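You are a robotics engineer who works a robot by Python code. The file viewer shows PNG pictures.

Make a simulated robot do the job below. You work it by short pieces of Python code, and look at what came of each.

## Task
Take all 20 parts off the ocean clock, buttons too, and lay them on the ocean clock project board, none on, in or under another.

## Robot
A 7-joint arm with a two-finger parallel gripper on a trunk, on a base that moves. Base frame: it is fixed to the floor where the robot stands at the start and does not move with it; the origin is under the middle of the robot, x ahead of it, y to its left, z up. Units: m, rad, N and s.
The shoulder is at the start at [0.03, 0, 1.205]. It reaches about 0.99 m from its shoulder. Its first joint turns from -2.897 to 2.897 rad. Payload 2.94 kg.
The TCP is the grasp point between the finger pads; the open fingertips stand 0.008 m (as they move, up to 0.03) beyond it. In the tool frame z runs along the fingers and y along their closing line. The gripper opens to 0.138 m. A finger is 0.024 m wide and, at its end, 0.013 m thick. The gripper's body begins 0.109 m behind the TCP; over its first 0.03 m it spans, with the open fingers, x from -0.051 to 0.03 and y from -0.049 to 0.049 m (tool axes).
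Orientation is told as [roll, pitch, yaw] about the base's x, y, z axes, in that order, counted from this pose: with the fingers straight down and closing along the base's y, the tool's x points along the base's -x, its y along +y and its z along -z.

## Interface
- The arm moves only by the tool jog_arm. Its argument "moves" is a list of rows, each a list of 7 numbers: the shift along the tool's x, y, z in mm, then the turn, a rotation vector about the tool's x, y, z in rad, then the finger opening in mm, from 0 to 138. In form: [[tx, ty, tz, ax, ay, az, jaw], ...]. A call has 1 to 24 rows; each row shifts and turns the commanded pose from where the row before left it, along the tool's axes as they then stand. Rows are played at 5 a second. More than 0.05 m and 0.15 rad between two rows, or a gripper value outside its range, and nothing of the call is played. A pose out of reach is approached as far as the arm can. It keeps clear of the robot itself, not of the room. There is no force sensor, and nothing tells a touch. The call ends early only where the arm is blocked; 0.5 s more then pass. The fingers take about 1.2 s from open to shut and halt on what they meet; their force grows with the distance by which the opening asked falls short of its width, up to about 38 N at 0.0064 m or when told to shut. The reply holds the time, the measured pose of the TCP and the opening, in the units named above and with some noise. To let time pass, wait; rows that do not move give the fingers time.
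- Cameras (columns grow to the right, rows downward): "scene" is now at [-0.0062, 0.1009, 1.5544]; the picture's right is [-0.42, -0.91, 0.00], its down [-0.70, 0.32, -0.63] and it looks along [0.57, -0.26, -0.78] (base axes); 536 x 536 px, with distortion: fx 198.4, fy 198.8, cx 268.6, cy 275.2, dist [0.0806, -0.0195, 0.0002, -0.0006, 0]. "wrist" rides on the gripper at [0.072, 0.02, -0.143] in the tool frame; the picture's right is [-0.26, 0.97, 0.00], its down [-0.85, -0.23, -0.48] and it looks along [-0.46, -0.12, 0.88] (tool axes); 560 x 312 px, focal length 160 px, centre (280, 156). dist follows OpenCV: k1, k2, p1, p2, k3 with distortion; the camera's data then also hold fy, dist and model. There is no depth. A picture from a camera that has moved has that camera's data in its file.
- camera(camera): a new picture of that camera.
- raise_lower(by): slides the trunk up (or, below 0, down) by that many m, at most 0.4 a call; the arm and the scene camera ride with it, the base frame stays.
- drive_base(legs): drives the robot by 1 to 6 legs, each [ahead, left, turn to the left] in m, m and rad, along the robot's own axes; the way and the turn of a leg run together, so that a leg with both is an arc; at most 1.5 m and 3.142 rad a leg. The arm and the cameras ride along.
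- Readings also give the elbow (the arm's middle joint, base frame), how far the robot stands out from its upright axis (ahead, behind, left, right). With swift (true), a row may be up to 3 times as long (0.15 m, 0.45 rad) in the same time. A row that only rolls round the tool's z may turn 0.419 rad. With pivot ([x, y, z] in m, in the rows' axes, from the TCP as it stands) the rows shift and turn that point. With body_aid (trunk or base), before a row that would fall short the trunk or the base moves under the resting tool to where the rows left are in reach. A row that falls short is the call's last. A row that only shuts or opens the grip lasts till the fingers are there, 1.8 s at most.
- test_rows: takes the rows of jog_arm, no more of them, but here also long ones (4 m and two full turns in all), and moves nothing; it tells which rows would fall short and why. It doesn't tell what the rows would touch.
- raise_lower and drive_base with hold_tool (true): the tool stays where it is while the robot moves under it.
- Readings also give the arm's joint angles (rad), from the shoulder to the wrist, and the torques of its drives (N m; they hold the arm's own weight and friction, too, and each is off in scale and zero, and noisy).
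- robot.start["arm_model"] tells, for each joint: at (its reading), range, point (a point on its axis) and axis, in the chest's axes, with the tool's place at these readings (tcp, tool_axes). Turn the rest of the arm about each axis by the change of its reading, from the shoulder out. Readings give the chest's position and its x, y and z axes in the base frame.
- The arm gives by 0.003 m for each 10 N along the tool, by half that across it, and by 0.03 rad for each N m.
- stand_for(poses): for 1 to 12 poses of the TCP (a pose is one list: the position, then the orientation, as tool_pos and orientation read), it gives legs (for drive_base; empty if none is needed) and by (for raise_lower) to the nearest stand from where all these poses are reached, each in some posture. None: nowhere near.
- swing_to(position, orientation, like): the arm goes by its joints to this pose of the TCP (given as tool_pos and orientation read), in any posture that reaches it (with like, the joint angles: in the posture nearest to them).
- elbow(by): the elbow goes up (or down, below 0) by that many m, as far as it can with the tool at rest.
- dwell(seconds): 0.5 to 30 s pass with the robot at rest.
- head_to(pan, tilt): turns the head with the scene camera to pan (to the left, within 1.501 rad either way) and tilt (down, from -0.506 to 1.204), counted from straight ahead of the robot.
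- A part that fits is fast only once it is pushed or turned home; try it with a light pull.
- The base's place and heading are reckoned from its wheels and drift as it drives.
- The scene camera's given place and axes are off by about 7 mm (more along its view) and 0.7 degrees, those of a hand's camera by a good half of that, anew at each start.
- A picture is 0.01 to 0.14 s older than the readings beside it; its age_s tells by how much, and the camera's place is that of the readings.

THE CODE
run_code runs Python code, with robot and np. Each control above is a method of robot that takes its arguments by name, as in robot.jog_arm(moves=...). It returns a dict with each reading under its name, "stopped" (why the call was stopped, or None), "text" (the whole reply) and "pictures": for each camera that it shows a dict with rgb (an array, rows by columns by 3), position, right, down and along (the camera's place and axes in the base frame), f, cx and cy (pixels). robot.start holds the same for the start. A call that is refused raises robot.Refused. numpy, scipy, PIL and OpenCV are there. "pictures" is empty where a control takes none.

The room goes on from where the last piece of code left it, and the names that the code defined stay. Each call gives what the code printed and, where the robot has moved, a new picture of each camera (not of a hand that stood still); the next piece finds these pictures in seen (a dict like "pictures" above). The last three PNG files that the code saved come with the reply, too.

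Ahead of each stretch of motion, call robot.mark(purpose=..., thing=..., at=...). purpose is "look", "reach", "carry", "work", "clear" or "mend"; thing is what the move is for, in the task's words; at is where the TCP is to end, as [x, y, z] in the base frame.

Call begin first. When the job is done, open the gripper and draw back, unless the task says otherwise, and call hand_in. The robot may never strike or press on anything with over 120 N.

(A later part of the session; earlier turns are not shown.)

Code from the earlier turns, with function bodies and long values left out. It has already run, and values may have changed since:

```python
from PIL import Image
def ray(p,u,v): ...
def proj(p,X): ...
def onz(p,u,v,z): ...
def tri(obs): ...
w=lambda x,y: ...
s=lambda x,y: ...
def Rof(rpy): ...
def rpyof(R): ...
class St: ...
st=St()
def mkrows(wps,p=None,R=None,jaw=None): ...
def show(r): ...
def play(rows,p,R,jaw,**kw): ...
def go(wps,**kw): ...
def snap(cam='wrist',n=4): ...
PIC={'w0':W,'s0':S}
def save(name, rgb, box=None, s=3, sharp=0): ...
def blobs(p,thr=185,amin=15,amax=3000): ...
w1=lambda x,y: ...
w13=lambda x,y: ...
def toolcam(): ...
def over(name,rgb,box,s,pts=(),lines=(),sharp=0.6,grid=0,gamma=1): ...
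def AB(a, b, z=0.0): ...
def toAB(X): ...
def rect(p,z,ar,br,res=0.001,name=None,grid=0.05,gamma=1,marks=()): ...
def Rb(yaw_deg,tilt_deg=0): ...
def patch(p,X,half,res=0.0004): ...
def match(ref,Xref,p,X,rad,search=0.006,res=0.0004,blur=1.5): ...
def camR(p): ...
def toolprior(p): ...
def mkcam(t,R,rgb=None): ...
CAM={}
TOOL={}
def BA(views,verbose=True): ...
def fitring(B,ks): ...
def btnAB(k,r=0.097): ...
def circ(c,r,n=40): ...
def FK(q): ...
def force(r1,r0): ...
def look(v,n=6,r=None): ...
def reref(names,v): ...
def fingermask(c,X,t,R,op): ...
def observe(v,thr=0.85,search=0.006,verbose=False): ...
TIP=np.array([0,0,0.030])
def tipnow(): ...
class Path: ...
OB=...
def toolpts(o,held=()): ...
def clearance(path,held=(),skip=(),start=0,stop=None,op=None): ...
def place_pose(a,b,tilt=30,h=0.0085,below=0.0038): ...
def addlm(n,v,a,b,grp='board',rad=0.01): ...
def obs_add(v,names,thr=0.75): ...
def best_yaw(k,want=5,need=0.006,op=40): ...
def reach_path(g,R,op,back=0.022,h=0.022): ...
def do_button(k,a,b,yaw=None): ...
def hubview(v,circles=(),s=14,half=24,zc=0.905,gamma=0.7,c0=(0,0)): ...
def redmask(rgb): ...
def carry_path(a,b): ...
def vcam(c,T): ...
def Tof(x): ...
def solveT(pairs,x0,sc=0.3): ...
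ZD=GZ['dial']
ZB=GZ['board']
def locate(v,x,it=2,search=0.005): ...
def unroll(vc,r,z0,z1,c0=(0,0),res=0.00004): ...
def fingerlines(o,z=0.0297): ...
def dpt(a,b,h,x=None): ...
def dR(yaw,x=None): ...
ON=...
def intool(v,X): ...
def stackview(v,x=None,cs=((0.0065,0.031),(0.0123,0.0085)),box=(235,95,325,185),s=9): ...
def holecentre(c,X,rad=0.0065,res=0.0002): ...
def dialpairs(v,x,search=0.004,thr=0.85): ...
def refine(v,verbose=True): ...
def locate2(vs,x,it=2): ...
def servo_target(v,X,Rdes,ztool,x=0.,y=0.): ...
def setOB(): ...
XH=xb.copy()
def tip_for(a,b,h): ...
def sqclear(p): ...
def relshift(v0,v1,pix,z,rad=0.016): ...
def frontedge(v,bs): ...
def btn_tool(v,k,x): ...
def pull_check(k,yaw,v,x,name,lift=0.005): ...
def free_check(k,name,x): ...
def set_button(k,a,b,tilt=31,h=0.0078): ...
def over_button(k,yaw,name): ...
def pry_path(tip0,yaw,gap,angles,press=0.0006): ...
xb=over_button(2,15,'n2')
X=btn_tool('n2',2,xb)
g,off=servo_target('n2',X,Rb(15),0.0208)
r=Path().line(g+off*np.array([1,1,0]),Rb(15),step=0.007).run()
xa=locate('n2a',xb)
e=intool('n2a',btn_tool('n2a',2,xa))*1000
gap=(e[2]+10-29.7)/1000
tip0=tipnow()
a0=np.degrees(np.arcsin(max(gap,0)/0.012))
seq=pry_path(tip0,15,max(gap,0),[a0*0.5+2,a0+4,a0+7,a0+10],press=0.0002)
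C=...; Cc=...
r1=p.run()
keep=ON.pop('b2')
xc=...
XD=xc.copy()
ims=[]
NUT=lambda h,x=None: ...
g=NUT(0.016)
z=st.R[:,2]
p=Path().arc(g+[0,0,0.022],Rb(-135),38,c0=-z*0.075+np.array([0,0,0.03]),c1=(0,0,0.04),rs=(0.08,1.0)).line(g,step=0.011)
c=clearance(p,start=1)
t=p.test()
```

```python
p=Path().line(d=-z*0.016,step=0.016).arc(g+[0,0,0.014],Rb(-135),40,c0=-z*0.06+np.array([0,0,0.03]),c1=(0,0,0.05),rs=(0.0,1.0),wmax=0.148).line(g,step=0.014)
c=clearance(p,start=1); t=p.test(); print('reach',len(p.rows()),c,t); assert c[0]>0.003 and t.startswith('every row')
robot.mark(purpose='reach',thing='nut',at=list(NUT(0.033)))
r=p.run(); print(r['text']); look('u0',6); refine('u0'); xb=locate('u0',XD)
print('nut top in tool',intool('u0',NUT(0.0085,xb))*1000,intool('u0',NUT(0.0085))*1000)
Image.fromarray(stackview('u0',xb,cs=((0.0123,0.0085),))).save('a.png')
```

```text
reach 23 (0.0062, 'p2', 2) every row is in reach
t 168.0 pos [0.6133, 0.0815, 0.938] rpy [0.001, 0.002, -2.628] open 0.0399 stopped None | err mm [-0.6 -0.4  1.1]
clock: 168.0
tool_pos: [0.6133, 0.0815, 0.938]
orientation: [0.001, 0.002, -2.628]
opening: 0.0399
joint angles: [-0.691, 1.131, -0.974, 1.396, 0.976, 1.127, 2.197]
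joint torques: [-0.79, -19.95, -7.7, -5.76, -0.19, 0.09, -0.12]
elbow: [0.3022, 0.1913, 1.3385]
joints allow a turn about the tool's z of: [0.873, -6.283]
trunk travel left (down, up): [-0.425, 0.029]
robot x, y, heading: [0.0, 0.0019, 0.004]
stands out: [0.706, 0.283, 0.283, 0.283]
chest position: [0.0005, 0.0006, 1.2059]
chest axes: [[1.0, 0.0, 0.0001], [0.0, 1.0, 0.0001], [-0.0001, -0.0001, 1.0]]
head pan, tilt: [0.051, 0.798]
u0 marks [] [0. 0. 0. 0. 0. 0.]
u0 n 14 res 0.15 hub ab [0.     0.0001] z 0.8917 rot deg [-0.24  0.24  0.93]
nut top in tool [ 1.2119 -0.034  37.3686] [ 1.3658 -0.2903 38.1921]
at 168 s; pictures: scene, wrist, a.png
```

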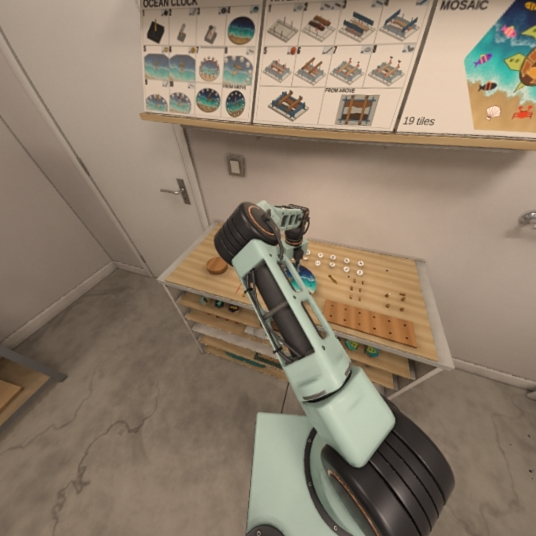

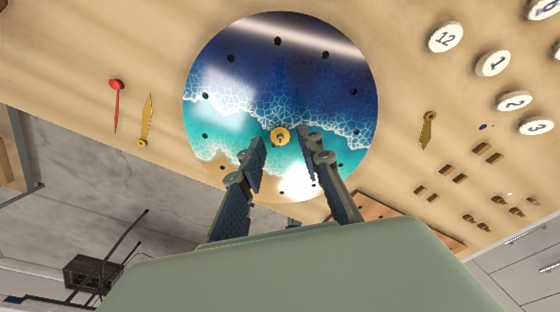

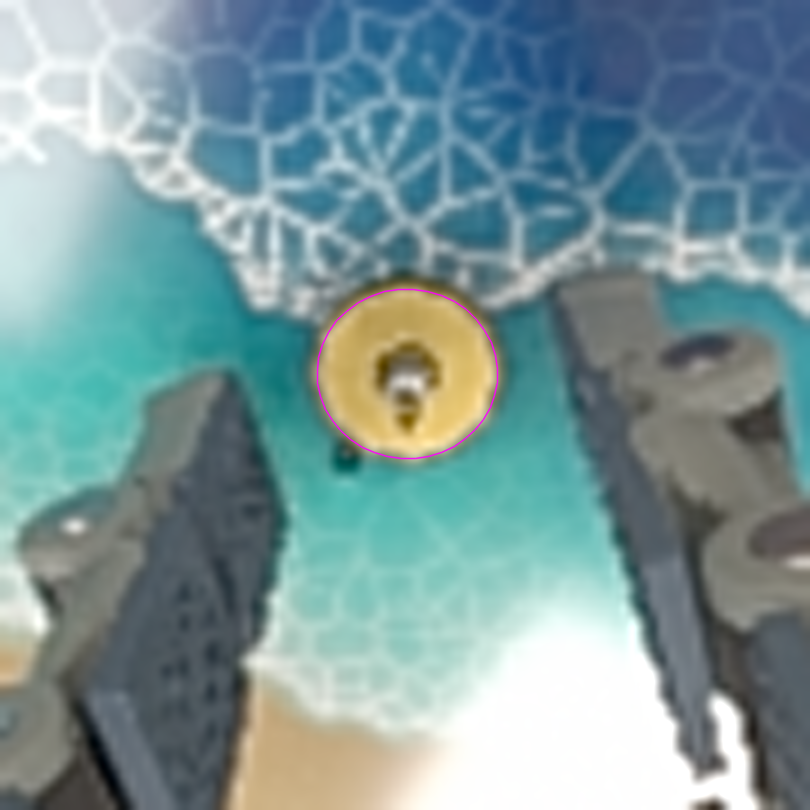

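```python
Xn=(NUT(0.0085,xb)+NUT(0.0085))/2
g,off=servo_target('u0',Xn,Rb(-135),0.0240); print(off*1000)
r=Path().line(g+off*np.array([0.7,0.7,0]),Rb(-135),step=0.007).run(); look('u1',6); refine('u1',False); xb=locate('u1',XD)
e=(intool('u1',NUT(0.0085,xb))+intool('u1',NUT(0.0085)))/2*1000; print('nut top in tool',e)
assert abs(e[1])<1.0 and 23<e[2]<25.8
robot.mark(purpose='work',thing='nut',at=list(st.p))
r0=Path().grip(14).run()
YAW=-135
p=Path()
for y in(-131,-124,-117,-110): p.line(R=Rb(y))
r1=p.run(); YAW=-110; print(r0['joint torques'],r1['joint torques'],force(r1,r0))
look('u2',6); refine('u2',False); xb=locate('u2',XD)
print('nut top in tool',intool('u2',NUT(0.0085,xb))*1000)
Image.fromarray(np.hstack([over(None,PIC[v]['rgb'],(250,110,310,170),11,gamma=0.65) for v in('u1','u2')])).save('a.png')
```

```text
[ 1.138   0.9344 -0.6894]
t 168.7 pos [0.6145, 0.0828, 0.9237] rpy [0.001, 0.003, -2.627] open 0.0399 stopped None | err mm [-0.2  0.4 -0.1]
u1 n 13 res 0.13 hub ab [0.0004 0.0006] z 0.8906 rot deg [-0.02  0.16  0.95]
nut top in tool [-0.4577  0.757  24.3868]
t 169.5 pos [0.6145, 0.0825, 0.9238] rpy [0.003, 0.003, -2.627] open 0.0248 stopped None | err mm [-0.2  0.1 -0. ]
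t 170.7 pos [0.6145, 0.0824, 0.9239] rpy [0.002, 0.004, -2.187] open 0.0248 stopped None | err mm [-0.2  0.   0.1]
[-0.7, -19.96, -7.32, -5.78, -0.12, 0.26, -0.08] [0.05, -20.2, -6.96, -6.35, -0.36, 0.04, -0.17] [ 1.3153 -0.2021 -0.4397]
u2 n 19 res 0.12 hub ab [0.0001 0.0011] z 0.8912 rot deg [-0.15 -0.31  1.02]
nut top in tool [-0.2292  0.1113 24.4846]
at 171 s; pictures: scene, wrist, a.png
```

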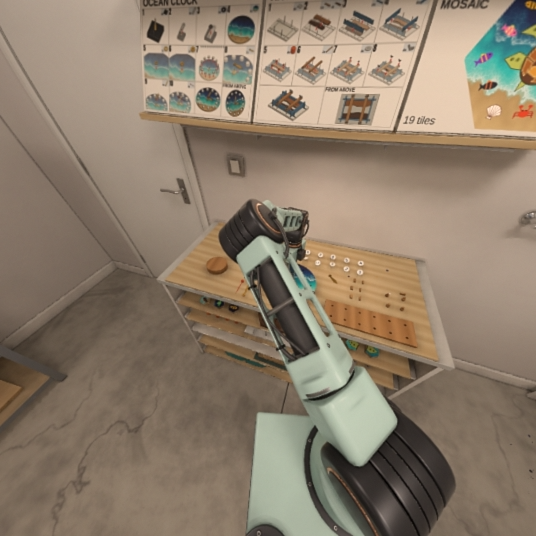

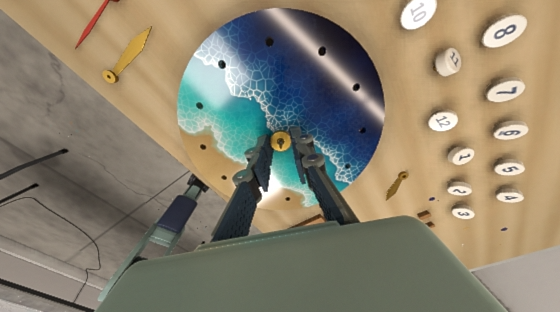

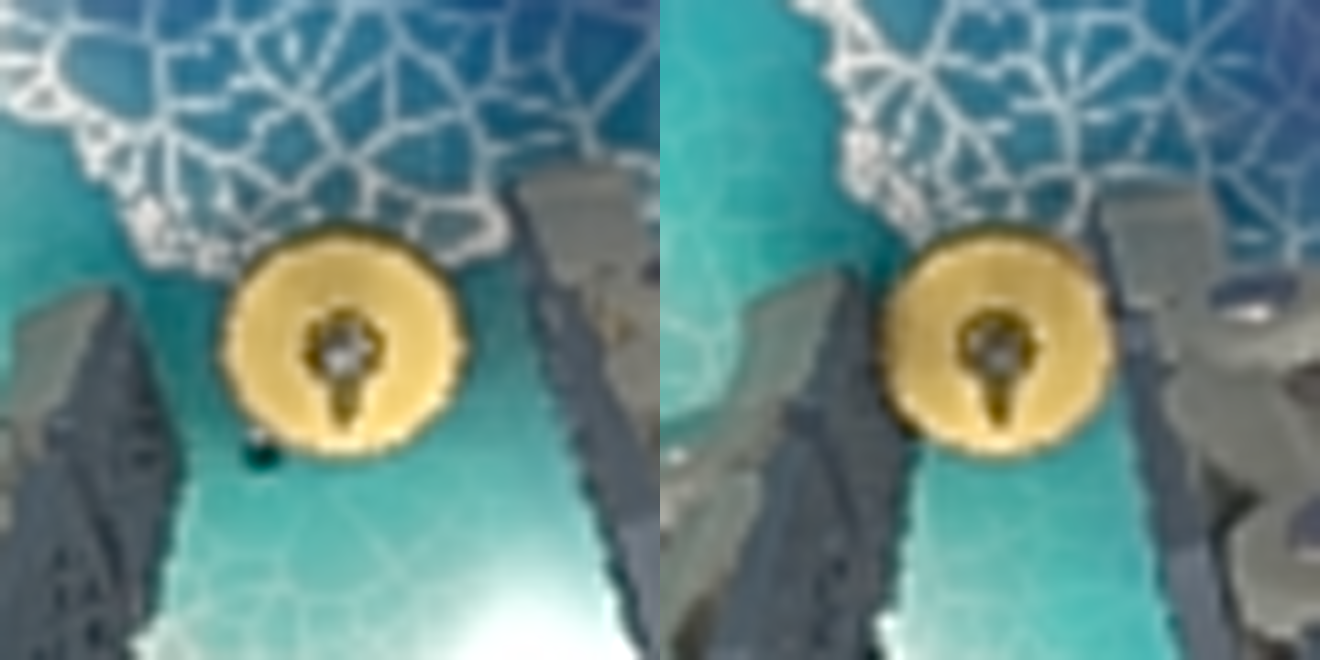

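```python
def turn(deg,rise=0.,per=14,**kw):
    global YAW
    n=int(np.ceil(abs(deg)/per)); p=Path(); t0=tipnow()
    for i in range(1,n+1):
        p.P.append((t0+[0,0,rise*i/n],Rb(YAW+deg*i/n),st.jaw))
    if rise==0:
        rows=[[0,0,0,0,0,-np.radians(deg/n),st.jaw] for _ in range(n)]; r=play(rows,st.p,p.end[1],st.jaw)
    else: r=p.run(swift=per>8.4)
    YAW+=deg; return r
r0=st.last; r1=turn(140); print(r1['joint angles'],r1['joint torques'])
look('u3',6); refine('u3',False); xb=locate('u3',XD)
print('first nut top in tool',intool('u3',NUT(0.0085,xb))*1000)
Image.fromarray(np.hstack([over(None,PIC[v]['rgb'],(250,110,310,170),11,gamma=0.65) for v in('u2','u3')])).save('a.png')
```

```text
t 173.0 pos [0.6145, 0.0826, 0.9242] rpy [0.003, -0.006, 0.251] open 0.0248 stopped None | err mm [-0.2  0.2  0.4]
[-0.41, 0.948, -0.438, 1.391, 0.457, 0.897, -0.405] [-0.13, -20.11, -3.63, -7.66, -0.31, 0.38, -0.11]
u3 n 20 res 0.05 hub ab [-0.      0.0003] z 0.891 rot deg [ 0.02 -0.16  0.86]
first nut top in tool [ 0.0186 -0.1965 25.1658]
at 173 s; pictures: scene, wrist, a.png
```

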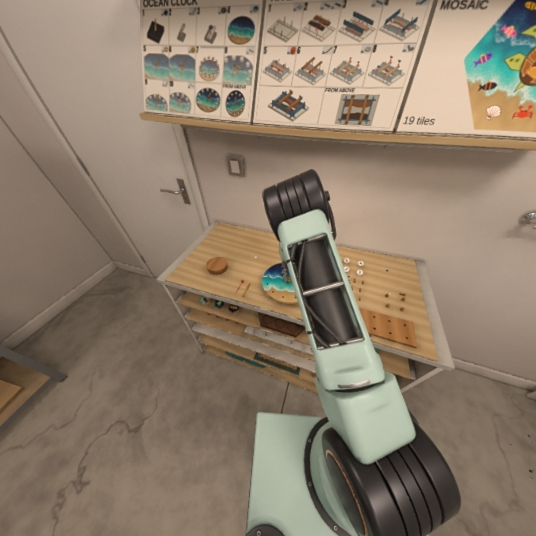

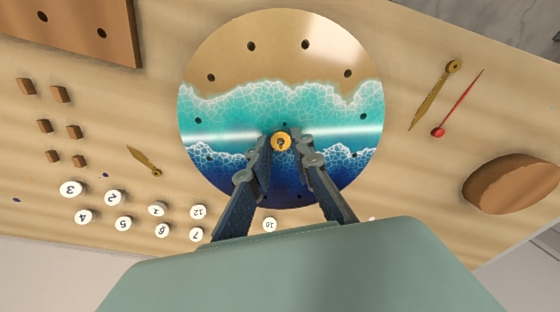

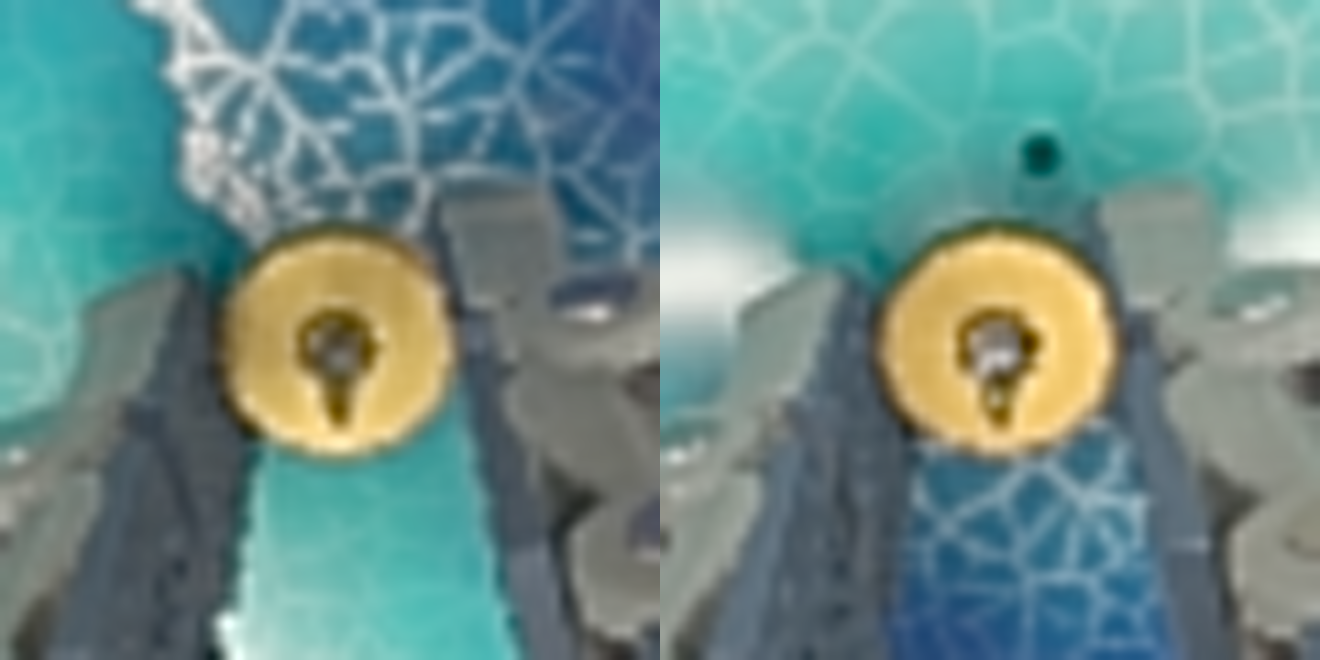

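```python
print(robot.test_rows(moves=[[0,0,0,0,0,-np.radians(150),14]])['text'])
r0=st.last; r1=turn(150,rise=0.004,per=14); print(r1['joint angles'],r1['joint torques'])
look('u4',6); refine('u4',False); xb=locate('u4',XD)
print('first nut top in tool',intool('u4',NUT(0.0085,xb))*1000)
Image.fromarray(np.hstack([over(None,PIC[v]['rgb'],(250,110,310,170),11,gamma=0.65) for v in('u3','u4')])).save('a.png')
```

```text
every row is in reach
t 175.6 pos [0.6141, 0.082, 0.9278] rpy [0.003, 0.005, 2.879] open 0.0248 stopped None | err mm [-0.6 -0.4 -0. ]
[-0.052, 0.899, 0.14, 1.396, -0.148, 0.853, -2.641] [0.28, -23.17, 0.71, -8.64, -0.24, 0.45, -0.12]
u4 n 16 res 0.08 hub ab [0.0001 0.0005] z 0.8928 rot deg [0.   0.21 0.77]
first nut top in tool [ 0.2798  0.3588 25.7113]
at 176 s; pictures: scene, wrist, a.png
```

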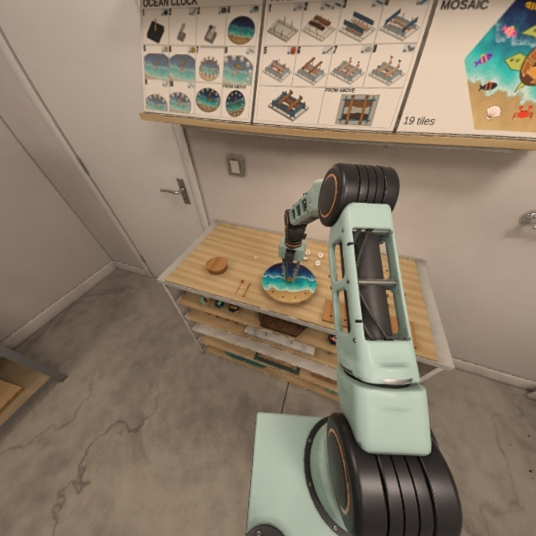

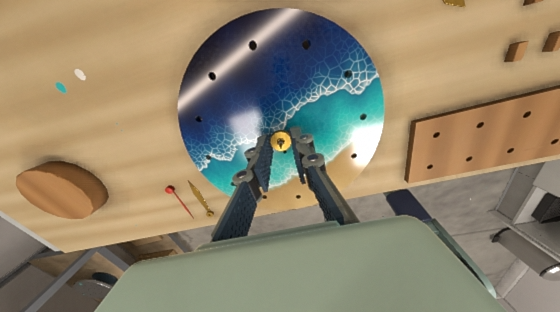

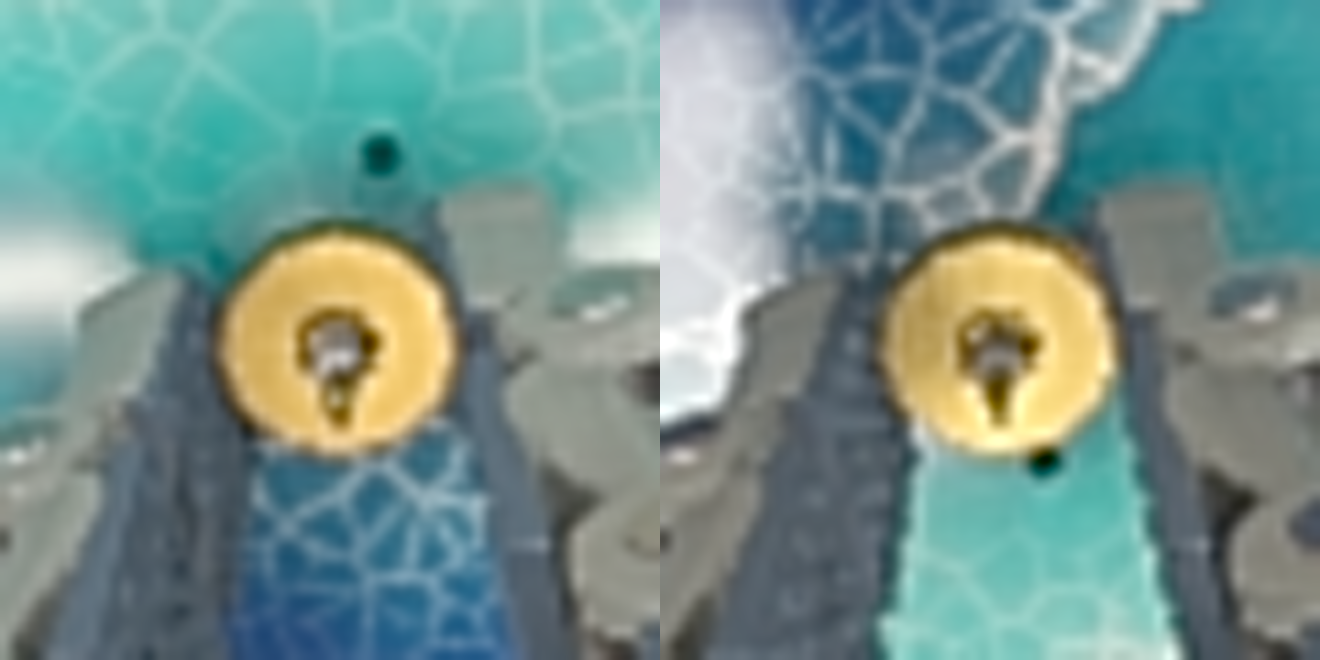

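```python
def stroke(name,lower,back=330):
    global YAW
    robot.mark(purpose='work',thing='nut',at=list(st.p))
    p=Path().line(d=[0,0,-lower]).grip(36); rows=p.rows()
    n=int(np.ceil(back/22.5)); rows+=[[0,0,0,0,0,np.radians(back/n),36] for _ in range(n)]
    YAW-=back; pe=p.end[0]-Rb(YAW)@TIP
    r=play(rows,pe,Rb(YAW),36); assert not r['stopped']; print(r['joint angles'])
    look(name+'a',4); refine(name+'a',False); xa=locate(name+'a',XD)
    e=intool(name+'a',NUT(0.0085,xa))*1000; print('first nut top in tool',e); assert abs(e[1])<1.5
    r=Path().grip(14).run(); assert 0.023<r['opening']<0.026
    t0=tipnow(); n=int(np.ceil(back/17)); p=Path()
    for i in range(1,n+1):
        u=i/n; p.P.append((t0+[0,0,0.0015*back/360*u+0.003*max(0,(u-0.75)/0.25)],Rb(YAW+back*u),14))
    YAW+=back; r=p.run(swift=True); print(r['joint angles'],r['joint torques'])
    look(name+'b',6); refine(name+'b',False); xb=locate(name+'b',XD)
    e2=intool(name+'b',NUT(0.0085,xb))*1000; print('first nut top in tool',e2,'gain',e2[2]-e[2])
    return xb
xb=stroke('u5',0.0028)
Image.fromarray(np.hstack([over(None,PIC[v]['rgb'],(250,110,310,170),11,gamma=0.65) for v in('u5a','u5b')])).save('a.png')
```

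```text
t 179.8 pos [0.6133, 0.0833, 0.9256] rpy [0.0, 0.002, -2.886] open 0.0357 stopped None | err mm [-1.4  0.9  0.6]
[-0.703, 1.173, -1.005, 1.391, 1.031, 1.14, 2.435]
u5a n 14 res 0.12 hub ab [-0.0011  0.0003] z 0.8911 rot deg [ 0.23 -0.03  0.24]
first nut top in tool [-0.2634  1.1809 26.3756]
t 180.5 pos [0.6133, 0.0831, 0.9256] rpy [-0.002, 0.003, -2.89] open 0.023 stopped None | err mm [-1.4  0.7  0.6]
Traceback (most recent call last):
  File "code64", line 19, in <module>
    xb=stroke('u5',0.0028)
  File "code64", line 11, in stroke
    r=Path().grip(14).run(); assert 0.023<r['opening']<0.026
                                    ^^^^^^^^^^^^^^^^^^^^^^^^
AssertionError
at 181 s; pictures: scene, wrist
```

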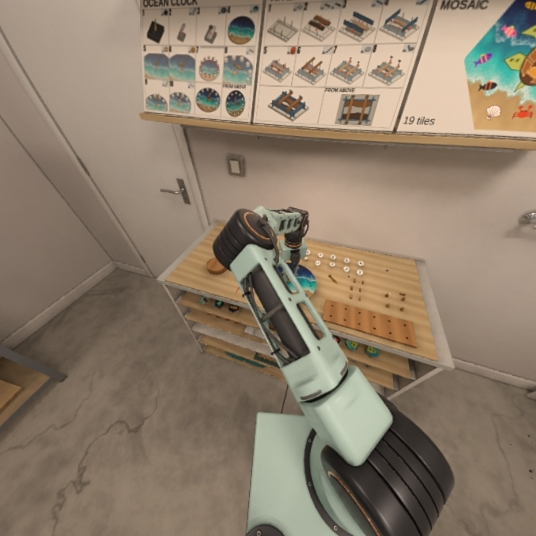

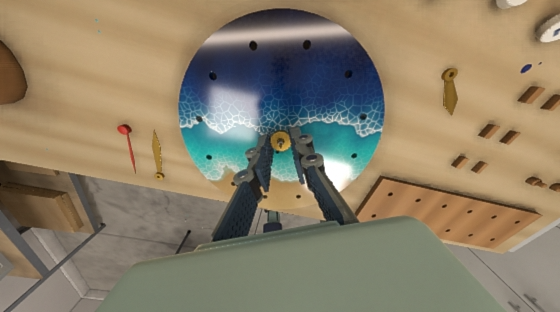

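```python
def unscrew(name,back=330,e=None):
    global YAW
    t0=tipnow(); n=int(np.ceil(back/17)); p=Path()
    for i in range(1,n+1):
        u=i/n; p.P.append((t0+[0,0,0.0015*back/360*u+0.003*max(0,(u-0.75)/0.25)],Rb(YAW+back*u),14))
    YAW+=back; r=p.run(swift=True); print(r['joint angles'],r['joint torques'])
    look(name+'b',6); refine(name+'b',False); xb=locate(name+'b',XD)
    e2=intool(name+'b',NUT(0.0085,xb))*1000; print('first nut top in tool',e2)
    return xb
xb=unscrew('u5')
Image.fromarray(np.hstack([over(None,PIC[v]['rgb'],(250,110,310,170),11,gamma=0.65) for v in('u5a','u5b')])).save('a.png')
```

```text
t 184.9 pos [0.6137, 0.0801, 0.9302] rpy [-0.001, -0.002, 2.87] open 0.023 stopped None | err mm [-1.  -2.3  0.8]
[-0.042, 0.899, 0.154, 1.388, -0.155, 0.867, -2.632] [0.23, -23.52, 0.54, -9.91, -0.47, -0.06, -0.09]
u5b n 16 res 0.11 hub ab [-0.     -0.0002] z 0.8935 rot deg [0.18 0.4  0.04]
first nut top in tool [-0.1033  0.6117 27.4661]
at 185 s; pictures: scene, wrist, a.png
```

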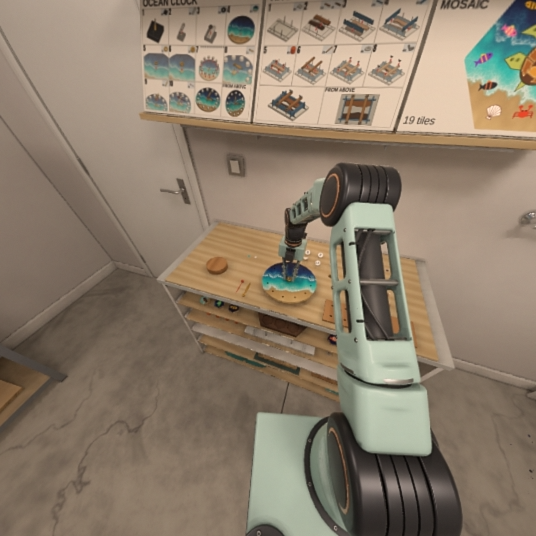

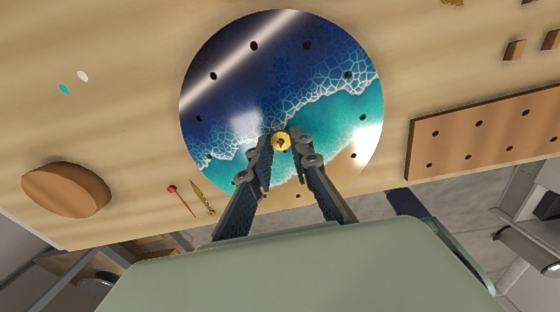

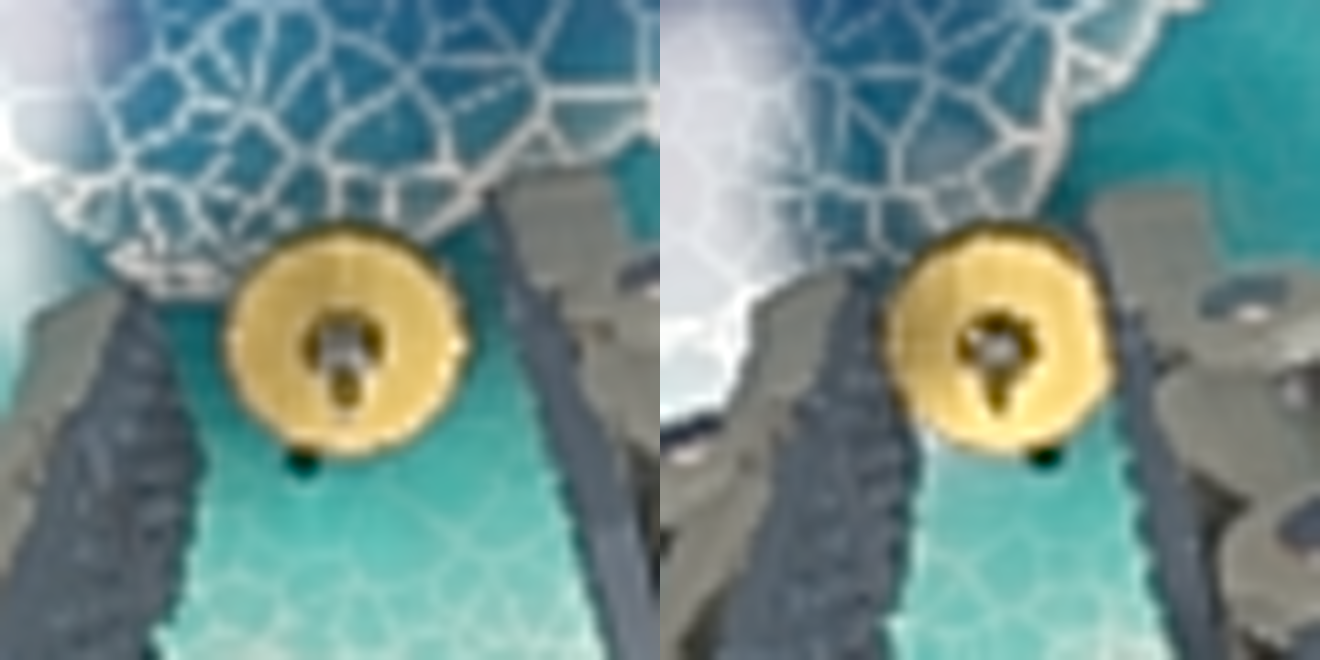

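```python
def stroke(name,lower,back=330):
    global YAW
    robot.mark(purpose='work',thing='nut',at=list(st.p))
    p=Path().line(d=[0,0,-lower]).grip(36); rows=p.rows()
    n=int(np.ceil(back/22.5)); rows+=[[0,0,0,0,0,np.radians(back/n),36] for _ in range(n)]
    YAW-=back; pe=p.end[0]-Rb(YAW)@TIP
    r=play(rows,pe,Rb(YAW),36); assert not r['stopped']
    look(name+'a',4); refine(name+'a',False); xa=locate(name+'a',XD)
    e=intool(name+'a',NUT(0.0085,xa))*1000; print('first nut top in tool',e); assert abs(e[1])<1.8
    r=Path().grip(14).run(); assert 0.022<r['opening']<0.026
    return unscrew(name,back)
xb=stroke('u6',0.0032)
Image.fromarray(np.hstack([over(None,PIC[v]['rgb'],(250,110,310,170),11,gamma=0.65) for v in('u6a','u6b')])).save('a.png')
```

```text
t 188.9 pos [0.6145, 0.0824, 0.9281] rpy [-0.001, 0.005, -2.886] open 0.0365 stopped None | err mm [-0.2  0.   1.9]
u6a n 14 res 0.12 hub ab [-0.0002  0.0005] z 0.8908 rot deg [ 0.28  0.07 -0.22]
first nut top in tool [-0.6342  0.7723 29.2664]
t 189.6 pos [0.6132, 0.0829, 0.9274] rpy [-0.001, 0.003, -2.888] open 0.0251 stopped None | err mm [-1.5  0.5  1.2]
t 194.0 pos [0.6148, 0.0808, 0.9321] rpy [-0.002, 0.003, 2.875] open 0.0251 stopped None | err mm [ 0.1 -1.6  1.5]
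[-0.061, 0.892, 0.122, 1.391, -0.126, 0.862, -2.655] [-0.29, -22.82, 0.78, -9.62, -0.13, -0.15, -0.06]
u6b n 15 res 0.12 hub ab [ 0.0001 -0.0004] z 0.8936 rot deg [ 0.58  0.78 -0.24]
first nut top in tool [ 0.0137  1.0446 29.2264]
at 194 s; pictures: scene, wrist, a.png
```

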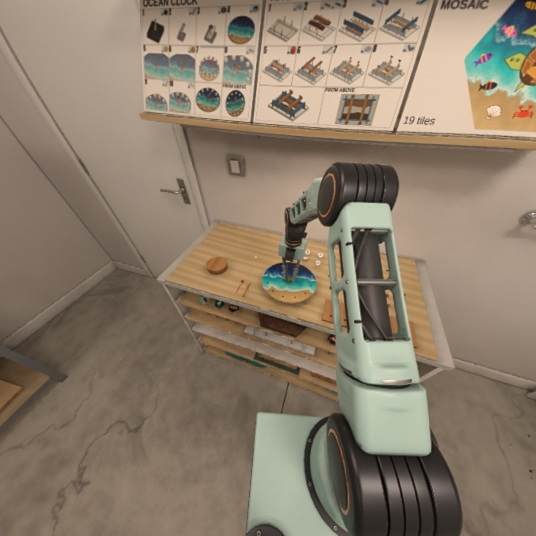

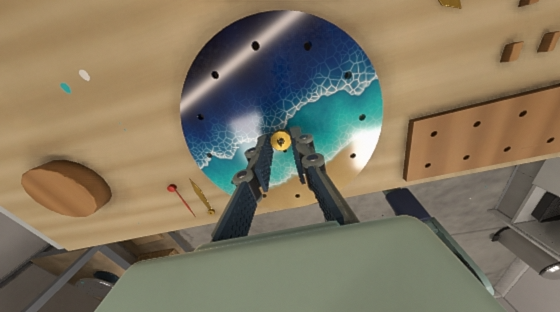

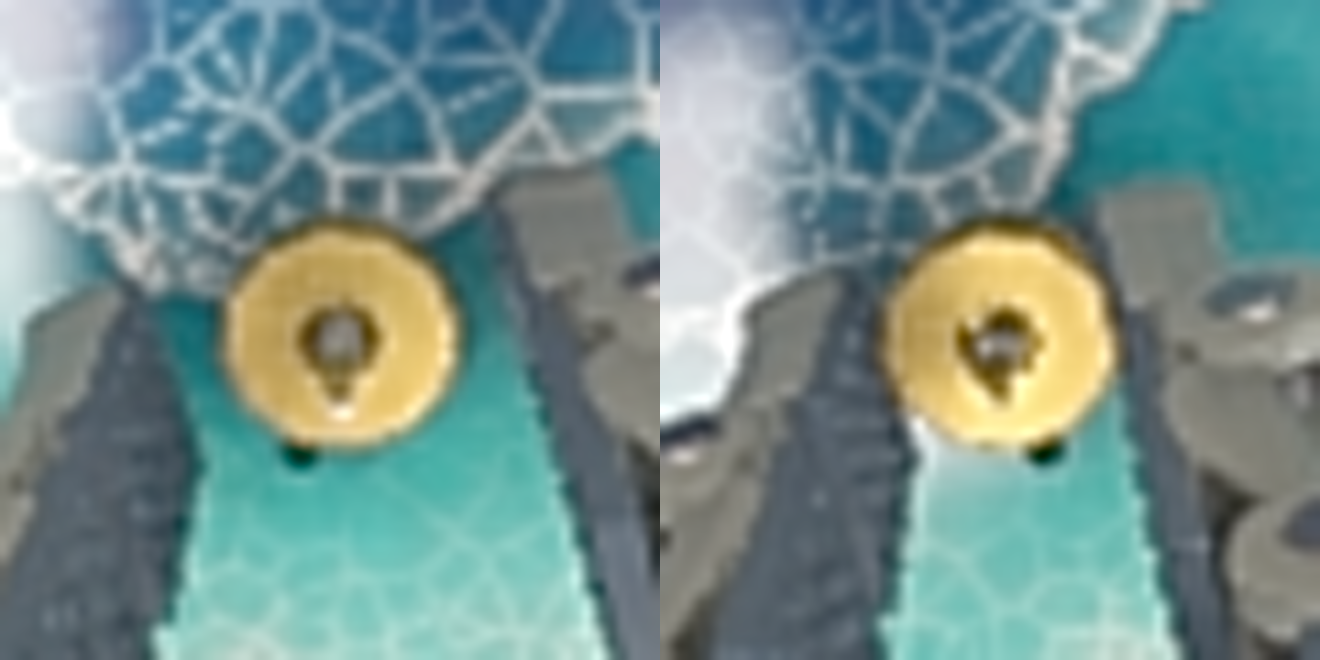

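```python
xb=stroke('u7',0.0040)
Image.fromarray(np.hstack([over(None,PIC[v]['rgb'],(250,110,310,170),11,gamma=0.65) for v in('u7a','u7b')])).save('a.png')
```

```text
t 198.3 pos [0.6131, 0.0818, 0.9298] rpy [0.007, 0.0, -2.89] open 0.0357 stopped None | err mm [-1.6 -0.6  3.2]
u7a n 14 res 0.11 hub ab [-0.0005 -0.0006] z 0.8916 rot deg [ 0.1  -0.11 -0.5 ]
first nut top in tool [-0.6033  0.7604 29.6973]
t 199.0 pos [0.6132, 0.0818, 0.9296] rpy [0.004, 0.0, -2.892] open 0.0248 stopped None | err mm [-1.5 -0.6  3. ]
t 203.4 pos [0.6137, 0.0823, 0.9336] rpy [0.004, 0.006, 2.871] open 0.0248 stopped None | err mm [-1.  -0.1  2.7]
[-0.058, 0.885, 0.134, 1.396, -0.143, 0.864, -2.635] [-0.26, -20.94, 0.75, -7.95, -0.3, 0.13, -0.09]
u7b n 14 res 0.14 hub ab [0.0001 0.0001] z 0.8908 rot deg [ 0.13  0.59 -0.36]
first nut top in tool [ 0.0699  0.7896 34.312 ]
at 203 s; pictures: scene, wrist, a.png
```

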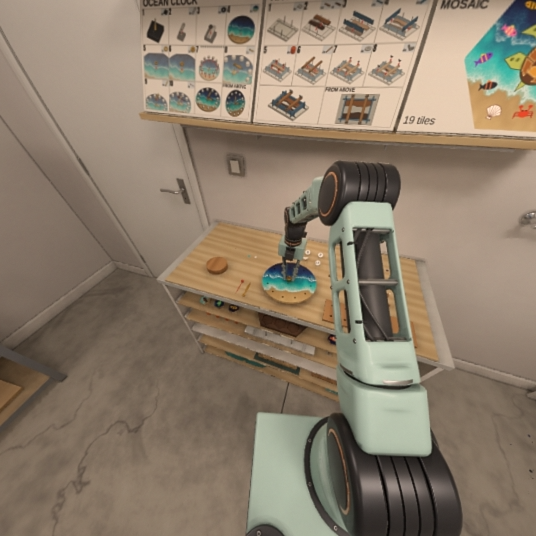

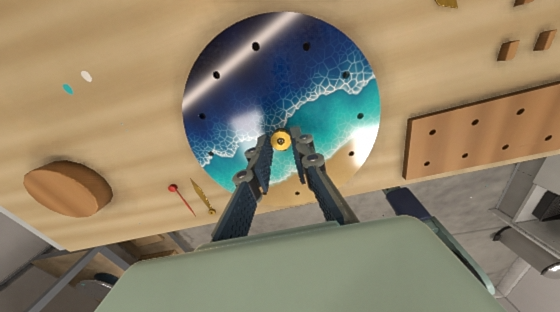

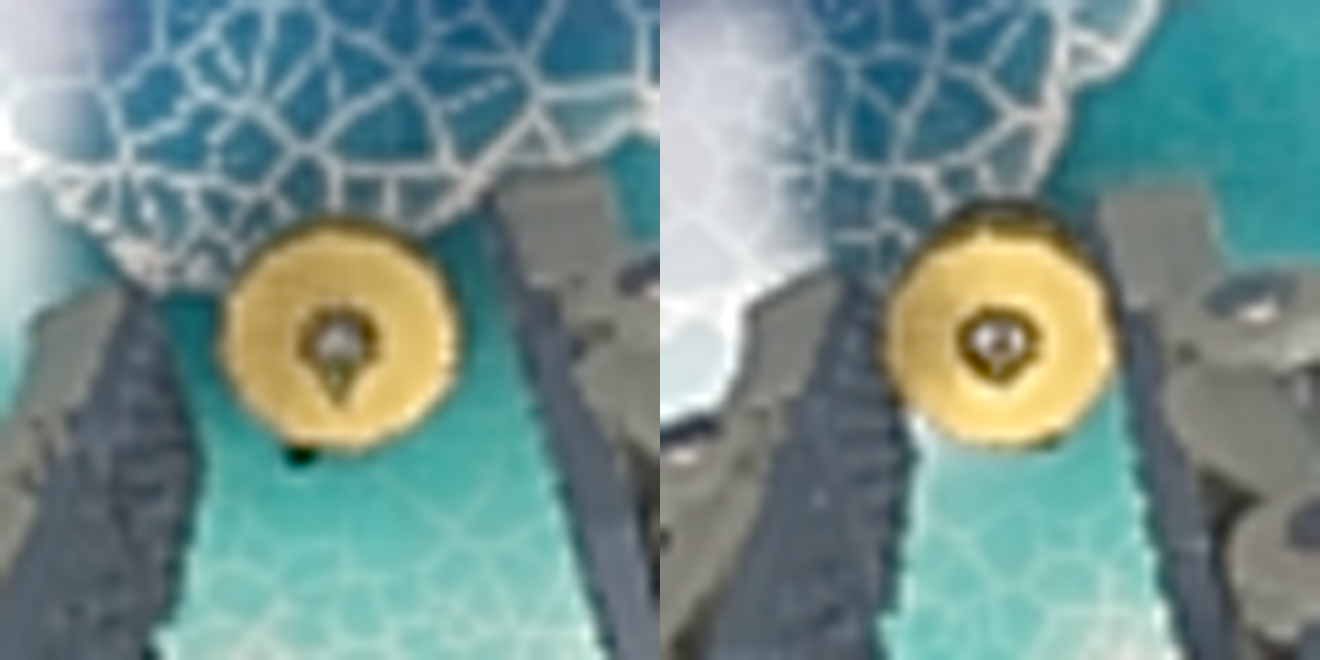

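```python
st.p=st.p+[0,0,0.002]
XD=xb.copy(); ON.pop('nut'); ON['washer']=(0,0,0,0,0.012,0.003); setOB()
robot.mark(purpose='carry',thing='nut',at=list(AB(0.03,-0.165,ZB+0.032)))
r=Path().line(d=[0,0,0.022],step=0.008).run(); look('u8',6); refine('u8',False); xb=locate('u8',XD)
assert abs(xb[2])<0.0015
HELD=[[0.012*np.cos(t),0.012*np.sin(t),0.032] for t in np.arange(8)*np.pi/4]
q=AB(0.03,-0.168,ZB+0.0025); R=Rb(90)
p=Path().arc(q+[0,0,0.014],R,c0=(0,0,0.03),c1=(0,0,0.11),rs=(0.0,1.0)).line(q+[0,0,0.004],step=0.01).line(q,step=0.004)
c=clearance(p,HELD,start=0,op=0.024); print(p.test(),len(p.rows()),c,clearance(p,HELD,start=5,op=0.036)); assert c[0]>0.003
r0=st.last; r=p.run(); look('u9',4); refine('u9'); print('tip over board',(TOOL['u9'][0]+TOOL['u9'][1]@[0,0,0.0297])[2]-ZB)
Image.fromarray(np.hstack([over(None,PIC[v]['rgb'],(250,100,310,170),10,gamma=0.65) for v in('u8','u9')])).save('a.png')
```

```text
t 204.5 pos [0.6132, 0.0832, 0.9573] rpy [0.004, 0.006, 2.869] open 0.0248 stopped None | err mm [-1.5  0.8  2.4]
u8 n 16 res 0.13 hub ab [-0.0001 -0.0001] z 0.8909 rot deg [ 0.35  1.19 -0.37]
every row is in reach 16 (0.0092, 'hub', 1) (0.0241, 'phour', 15)
t 208.1 pos [0.5976, -0.0899, 0.8954] rpy [-0.005, 0.004, 1.304] open 0.0248 stopped None | err mm [-0.2 -1.7  1.4]
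u9 marks ['h00', 'h01', 'h11'] [ 0.0726 -0.0619 -0.036  -0.0095 -0.0942  0.1214]
tip over board 0.004042834587034805
at 208 s; pictures: scene, wrist, a.png
```

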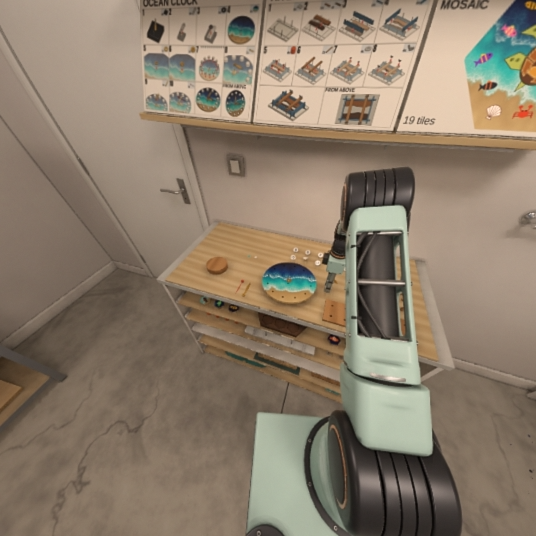

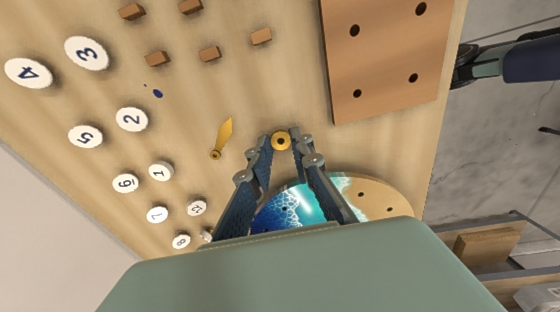

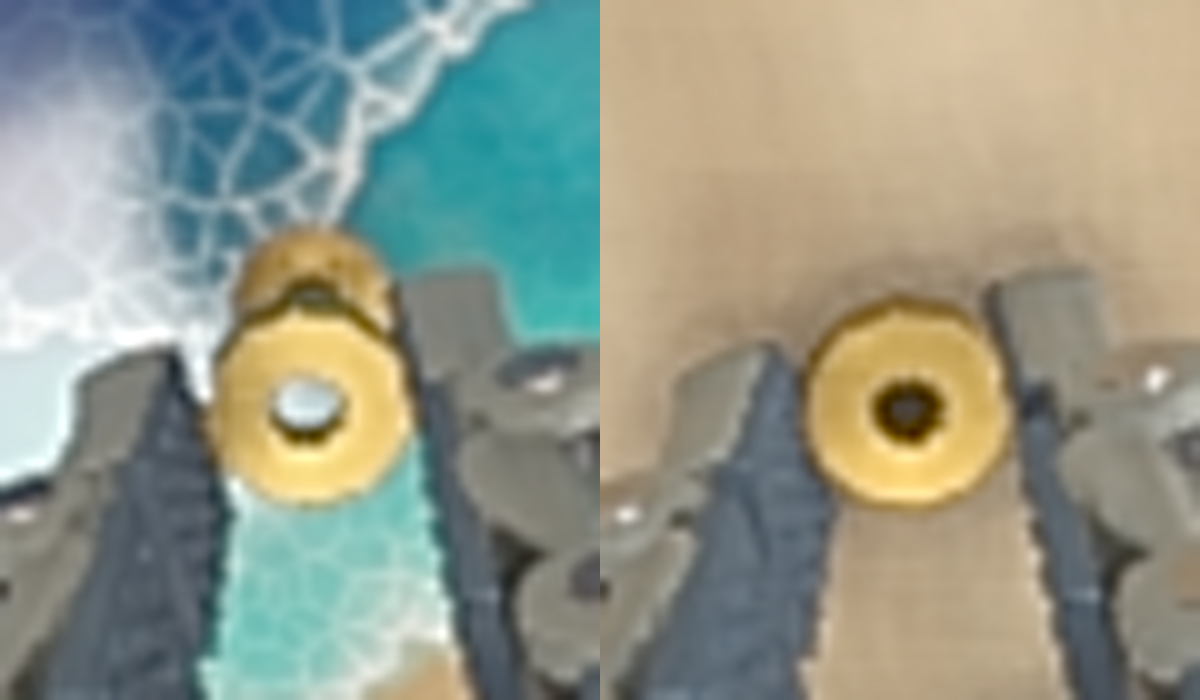

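```python
st.p=st.p+[0,0,0.001]
robot.mark(purpose='clear',thing='nut',at=list(st.p+[0,0,0.02]))
r=Path().line(d=[0,0,-0.0012]).grip(36).run(); look('u10',3)
OB['pnut']=(0.03,-0.168,0.03,-0.168,0.0125,ZB+0.0065)
g=NUT(0.012)
p=Path().arc(g+[0,0,0.026],Rb(20),34,c0=(0,0,0.09),c1=(0,0,0.035),rs=(0.1,1.0),jaw_at=0.4).line(g,step=0.013)
c=clearance(p,start=1); t=p.test(); print('reach',len(p.rows()),c,t); assert c[0]>0.003 and t.startswith('every row')
robot.mark(purpose='reach',thing='brass washer',at=list(NUT(0.030)))
r=p.run(); look('v0',8); refine('v0'); xb=locate('v0',XD)
print('dial centre in tool',intool('v0',NUT(0,xb))*1000)
Image.fromarray(np.hstack([stackview('v0',xb,cs=c_,box=(255,110,305,160),s=14) for c_ in((),((0.011,0.0025),(0.011,0.0)))])).save('a.png')
over('b.png',PIC['u10']['rgb'],(240,100,320,180),5,gamma=0.7);
```

```text
t 208.7 pos [0.5976, -0.0902, 0.8936] rpy [-0.005, 0.002, 1.304] open 0.0357 stopped None | err mm [-0.2 -2.  -0.2]
reach 15 (0.0097, 'pnut', 2) every row is in reach
t 212.3 pos [0.6126, 0.0811, 0.9327] rpy [-0.005, -0.002, 0.081] open 0.0334 stopped None | err mm [-1.4 -0.3 -0.1]
v0 marks ['h01', 'h11', 'navy', 'wh2', 'wh3'] [ 0.5511  0.0481 -0.1442 -0.0372 -1.0519  0.5188]
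v0 n 20 res 0.06 hub ab [-0.0004 -0.0002] z 0.8911 rot deg [-0.08 -0.29 -0.53]
dial centre in tool [-0.8638  0.7467 41.2791]
at 212 s; pictures: scene, wrist, a.png, b.png
```

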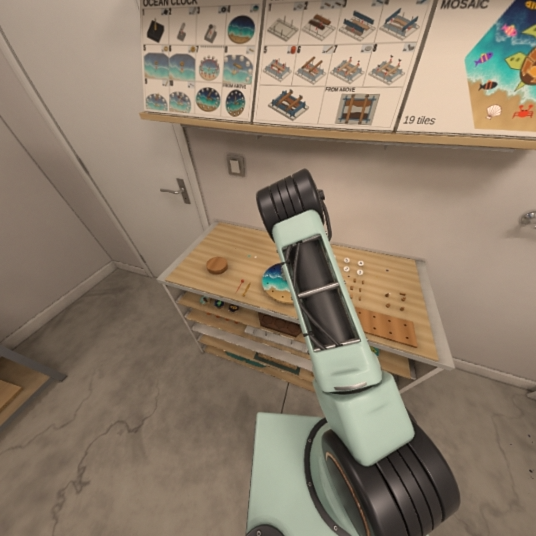

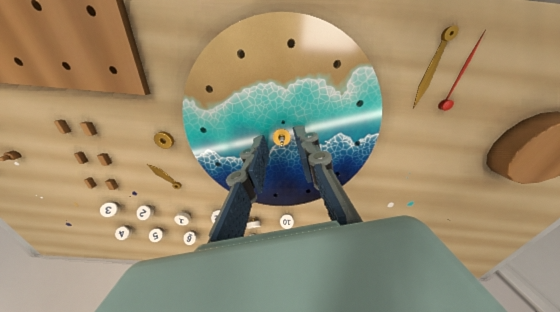

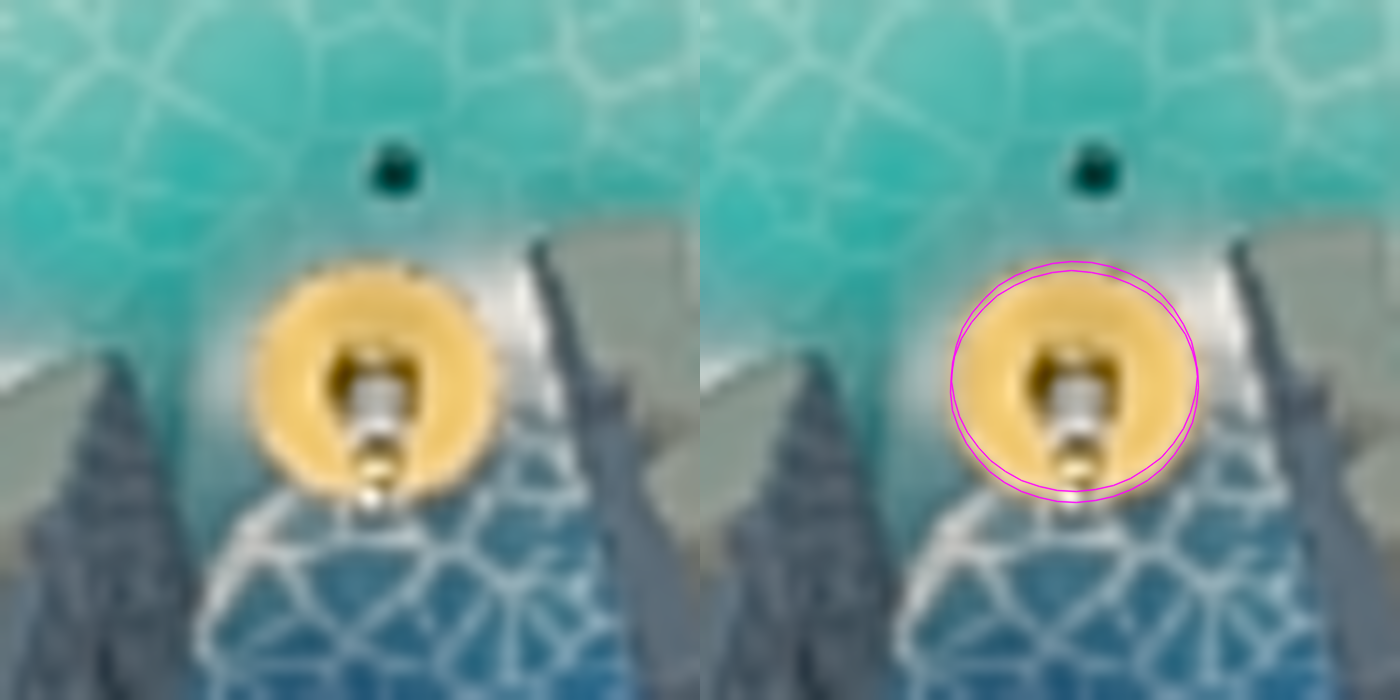

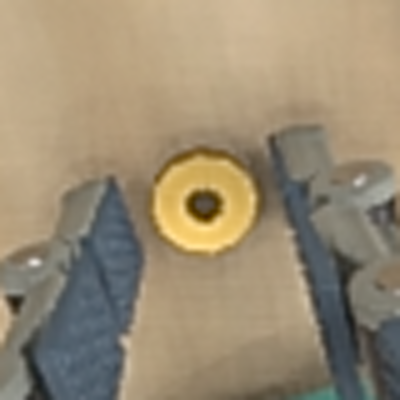

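```python
XD=xb.copy()
r0=st.last
g,off=servo_target('v0',NUT(0,xb),Rb(20),0.0288); print(off*1000)
r1=Path().line(g+off*np.array([0.8,0.8,0])+[0,0,0.003],Rb(20),step=0.009).line(d=[0,0,-0.003],step=0.0015).run(); print(force(r1,r0))
look('v1',6); refine('v1',False); xb=locate('v1',XD)
e=intool('v1',NUT(0,xb))*1000; print('dial centre in tool',e, intool('v1',NUT(0))*1000)
Image.fromarray(stackview('v1',xb,cs=(),box=(250,110,310,170),s=11)).save('a.png')
```

```text
[1.5526 0.7597 0.376 ]
t 213.3 pos [0.6139, 0.081, 0.9214] rpy [-0.005, -0.004, 0.081] open 0.0334 stopped None | err mm [-0.7 -0.9  1.5]
[ 0.5968 -0.0579 -4.6432]
v1 n 20 res 0.07 hub ab [-0.0001 -0.0004] z 0.891 rot deg [-0.1  -0.27 -0.58]
dial centre in tool [-0.0035  0.1385 30.3416] [ 0.1837  0.4386 30.2185]
at 213 s; pictures: scene, wrist, a.png
```

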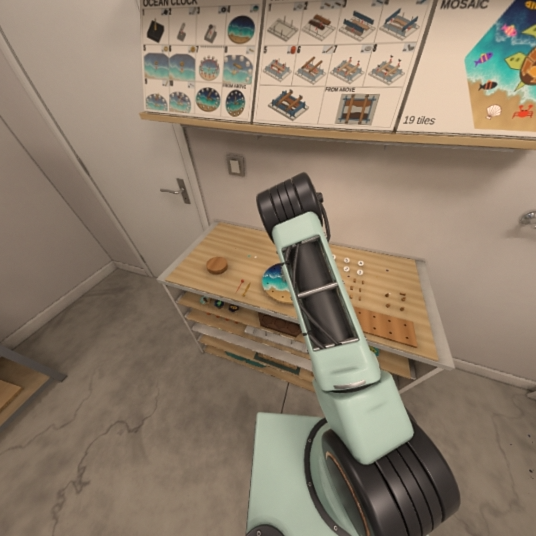

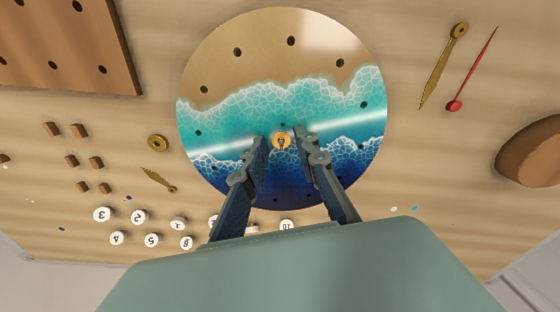

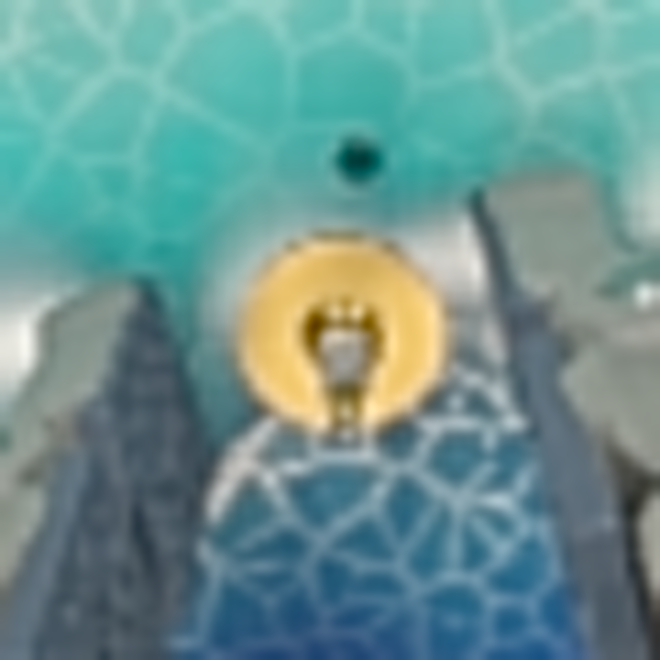

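```python
robot.mark(purpose='work',thing='brass washer',at=list(st.p+[0,0,0.012]))
r0=Path().grip(16).run()
r1=Path().line(d=[0,0,0.004],step=0.002).line(d=[0,0,0.008],step=0.004).run(); print(force(r1,r0))
look('v2',6); refine('v2',False); xb=locate('v2',XD)
print('dial centre in tool',intool('v2',NUT(0,xb))*1000)
Image.fromarray(np.hstack([over(None,PIC[v]['rgb'],(250,110,310,170),11,gamma=0.65) for v in('v1','v2')])).save('a.png')
```

```text
t 214.1 pos [0.614, 0.081, 0.9218] rpy [-0.005, -0.006, 0.081] open 0.0158 stopped None | err mm [-0.6 -0.9  1.9]
t 215.6 pos [0.613, 0.0813, 0.9319] rpy [-0.005, -0.004, 0.081] open 0.0158 stopped None | err mm [-1.6 -0.6 -0. ]
[-0.6297  0.7114  5.1483]
v2 n 20 res 0.05 hub ab [-0.0002 -0.0002] z 0.8911 rot deg [-0.06 -0.21 -0.57]
dial centre in tool [-0.5357 -0.0385 40.5802]
at 216 s; pictures: scene, wrist, a.png
```

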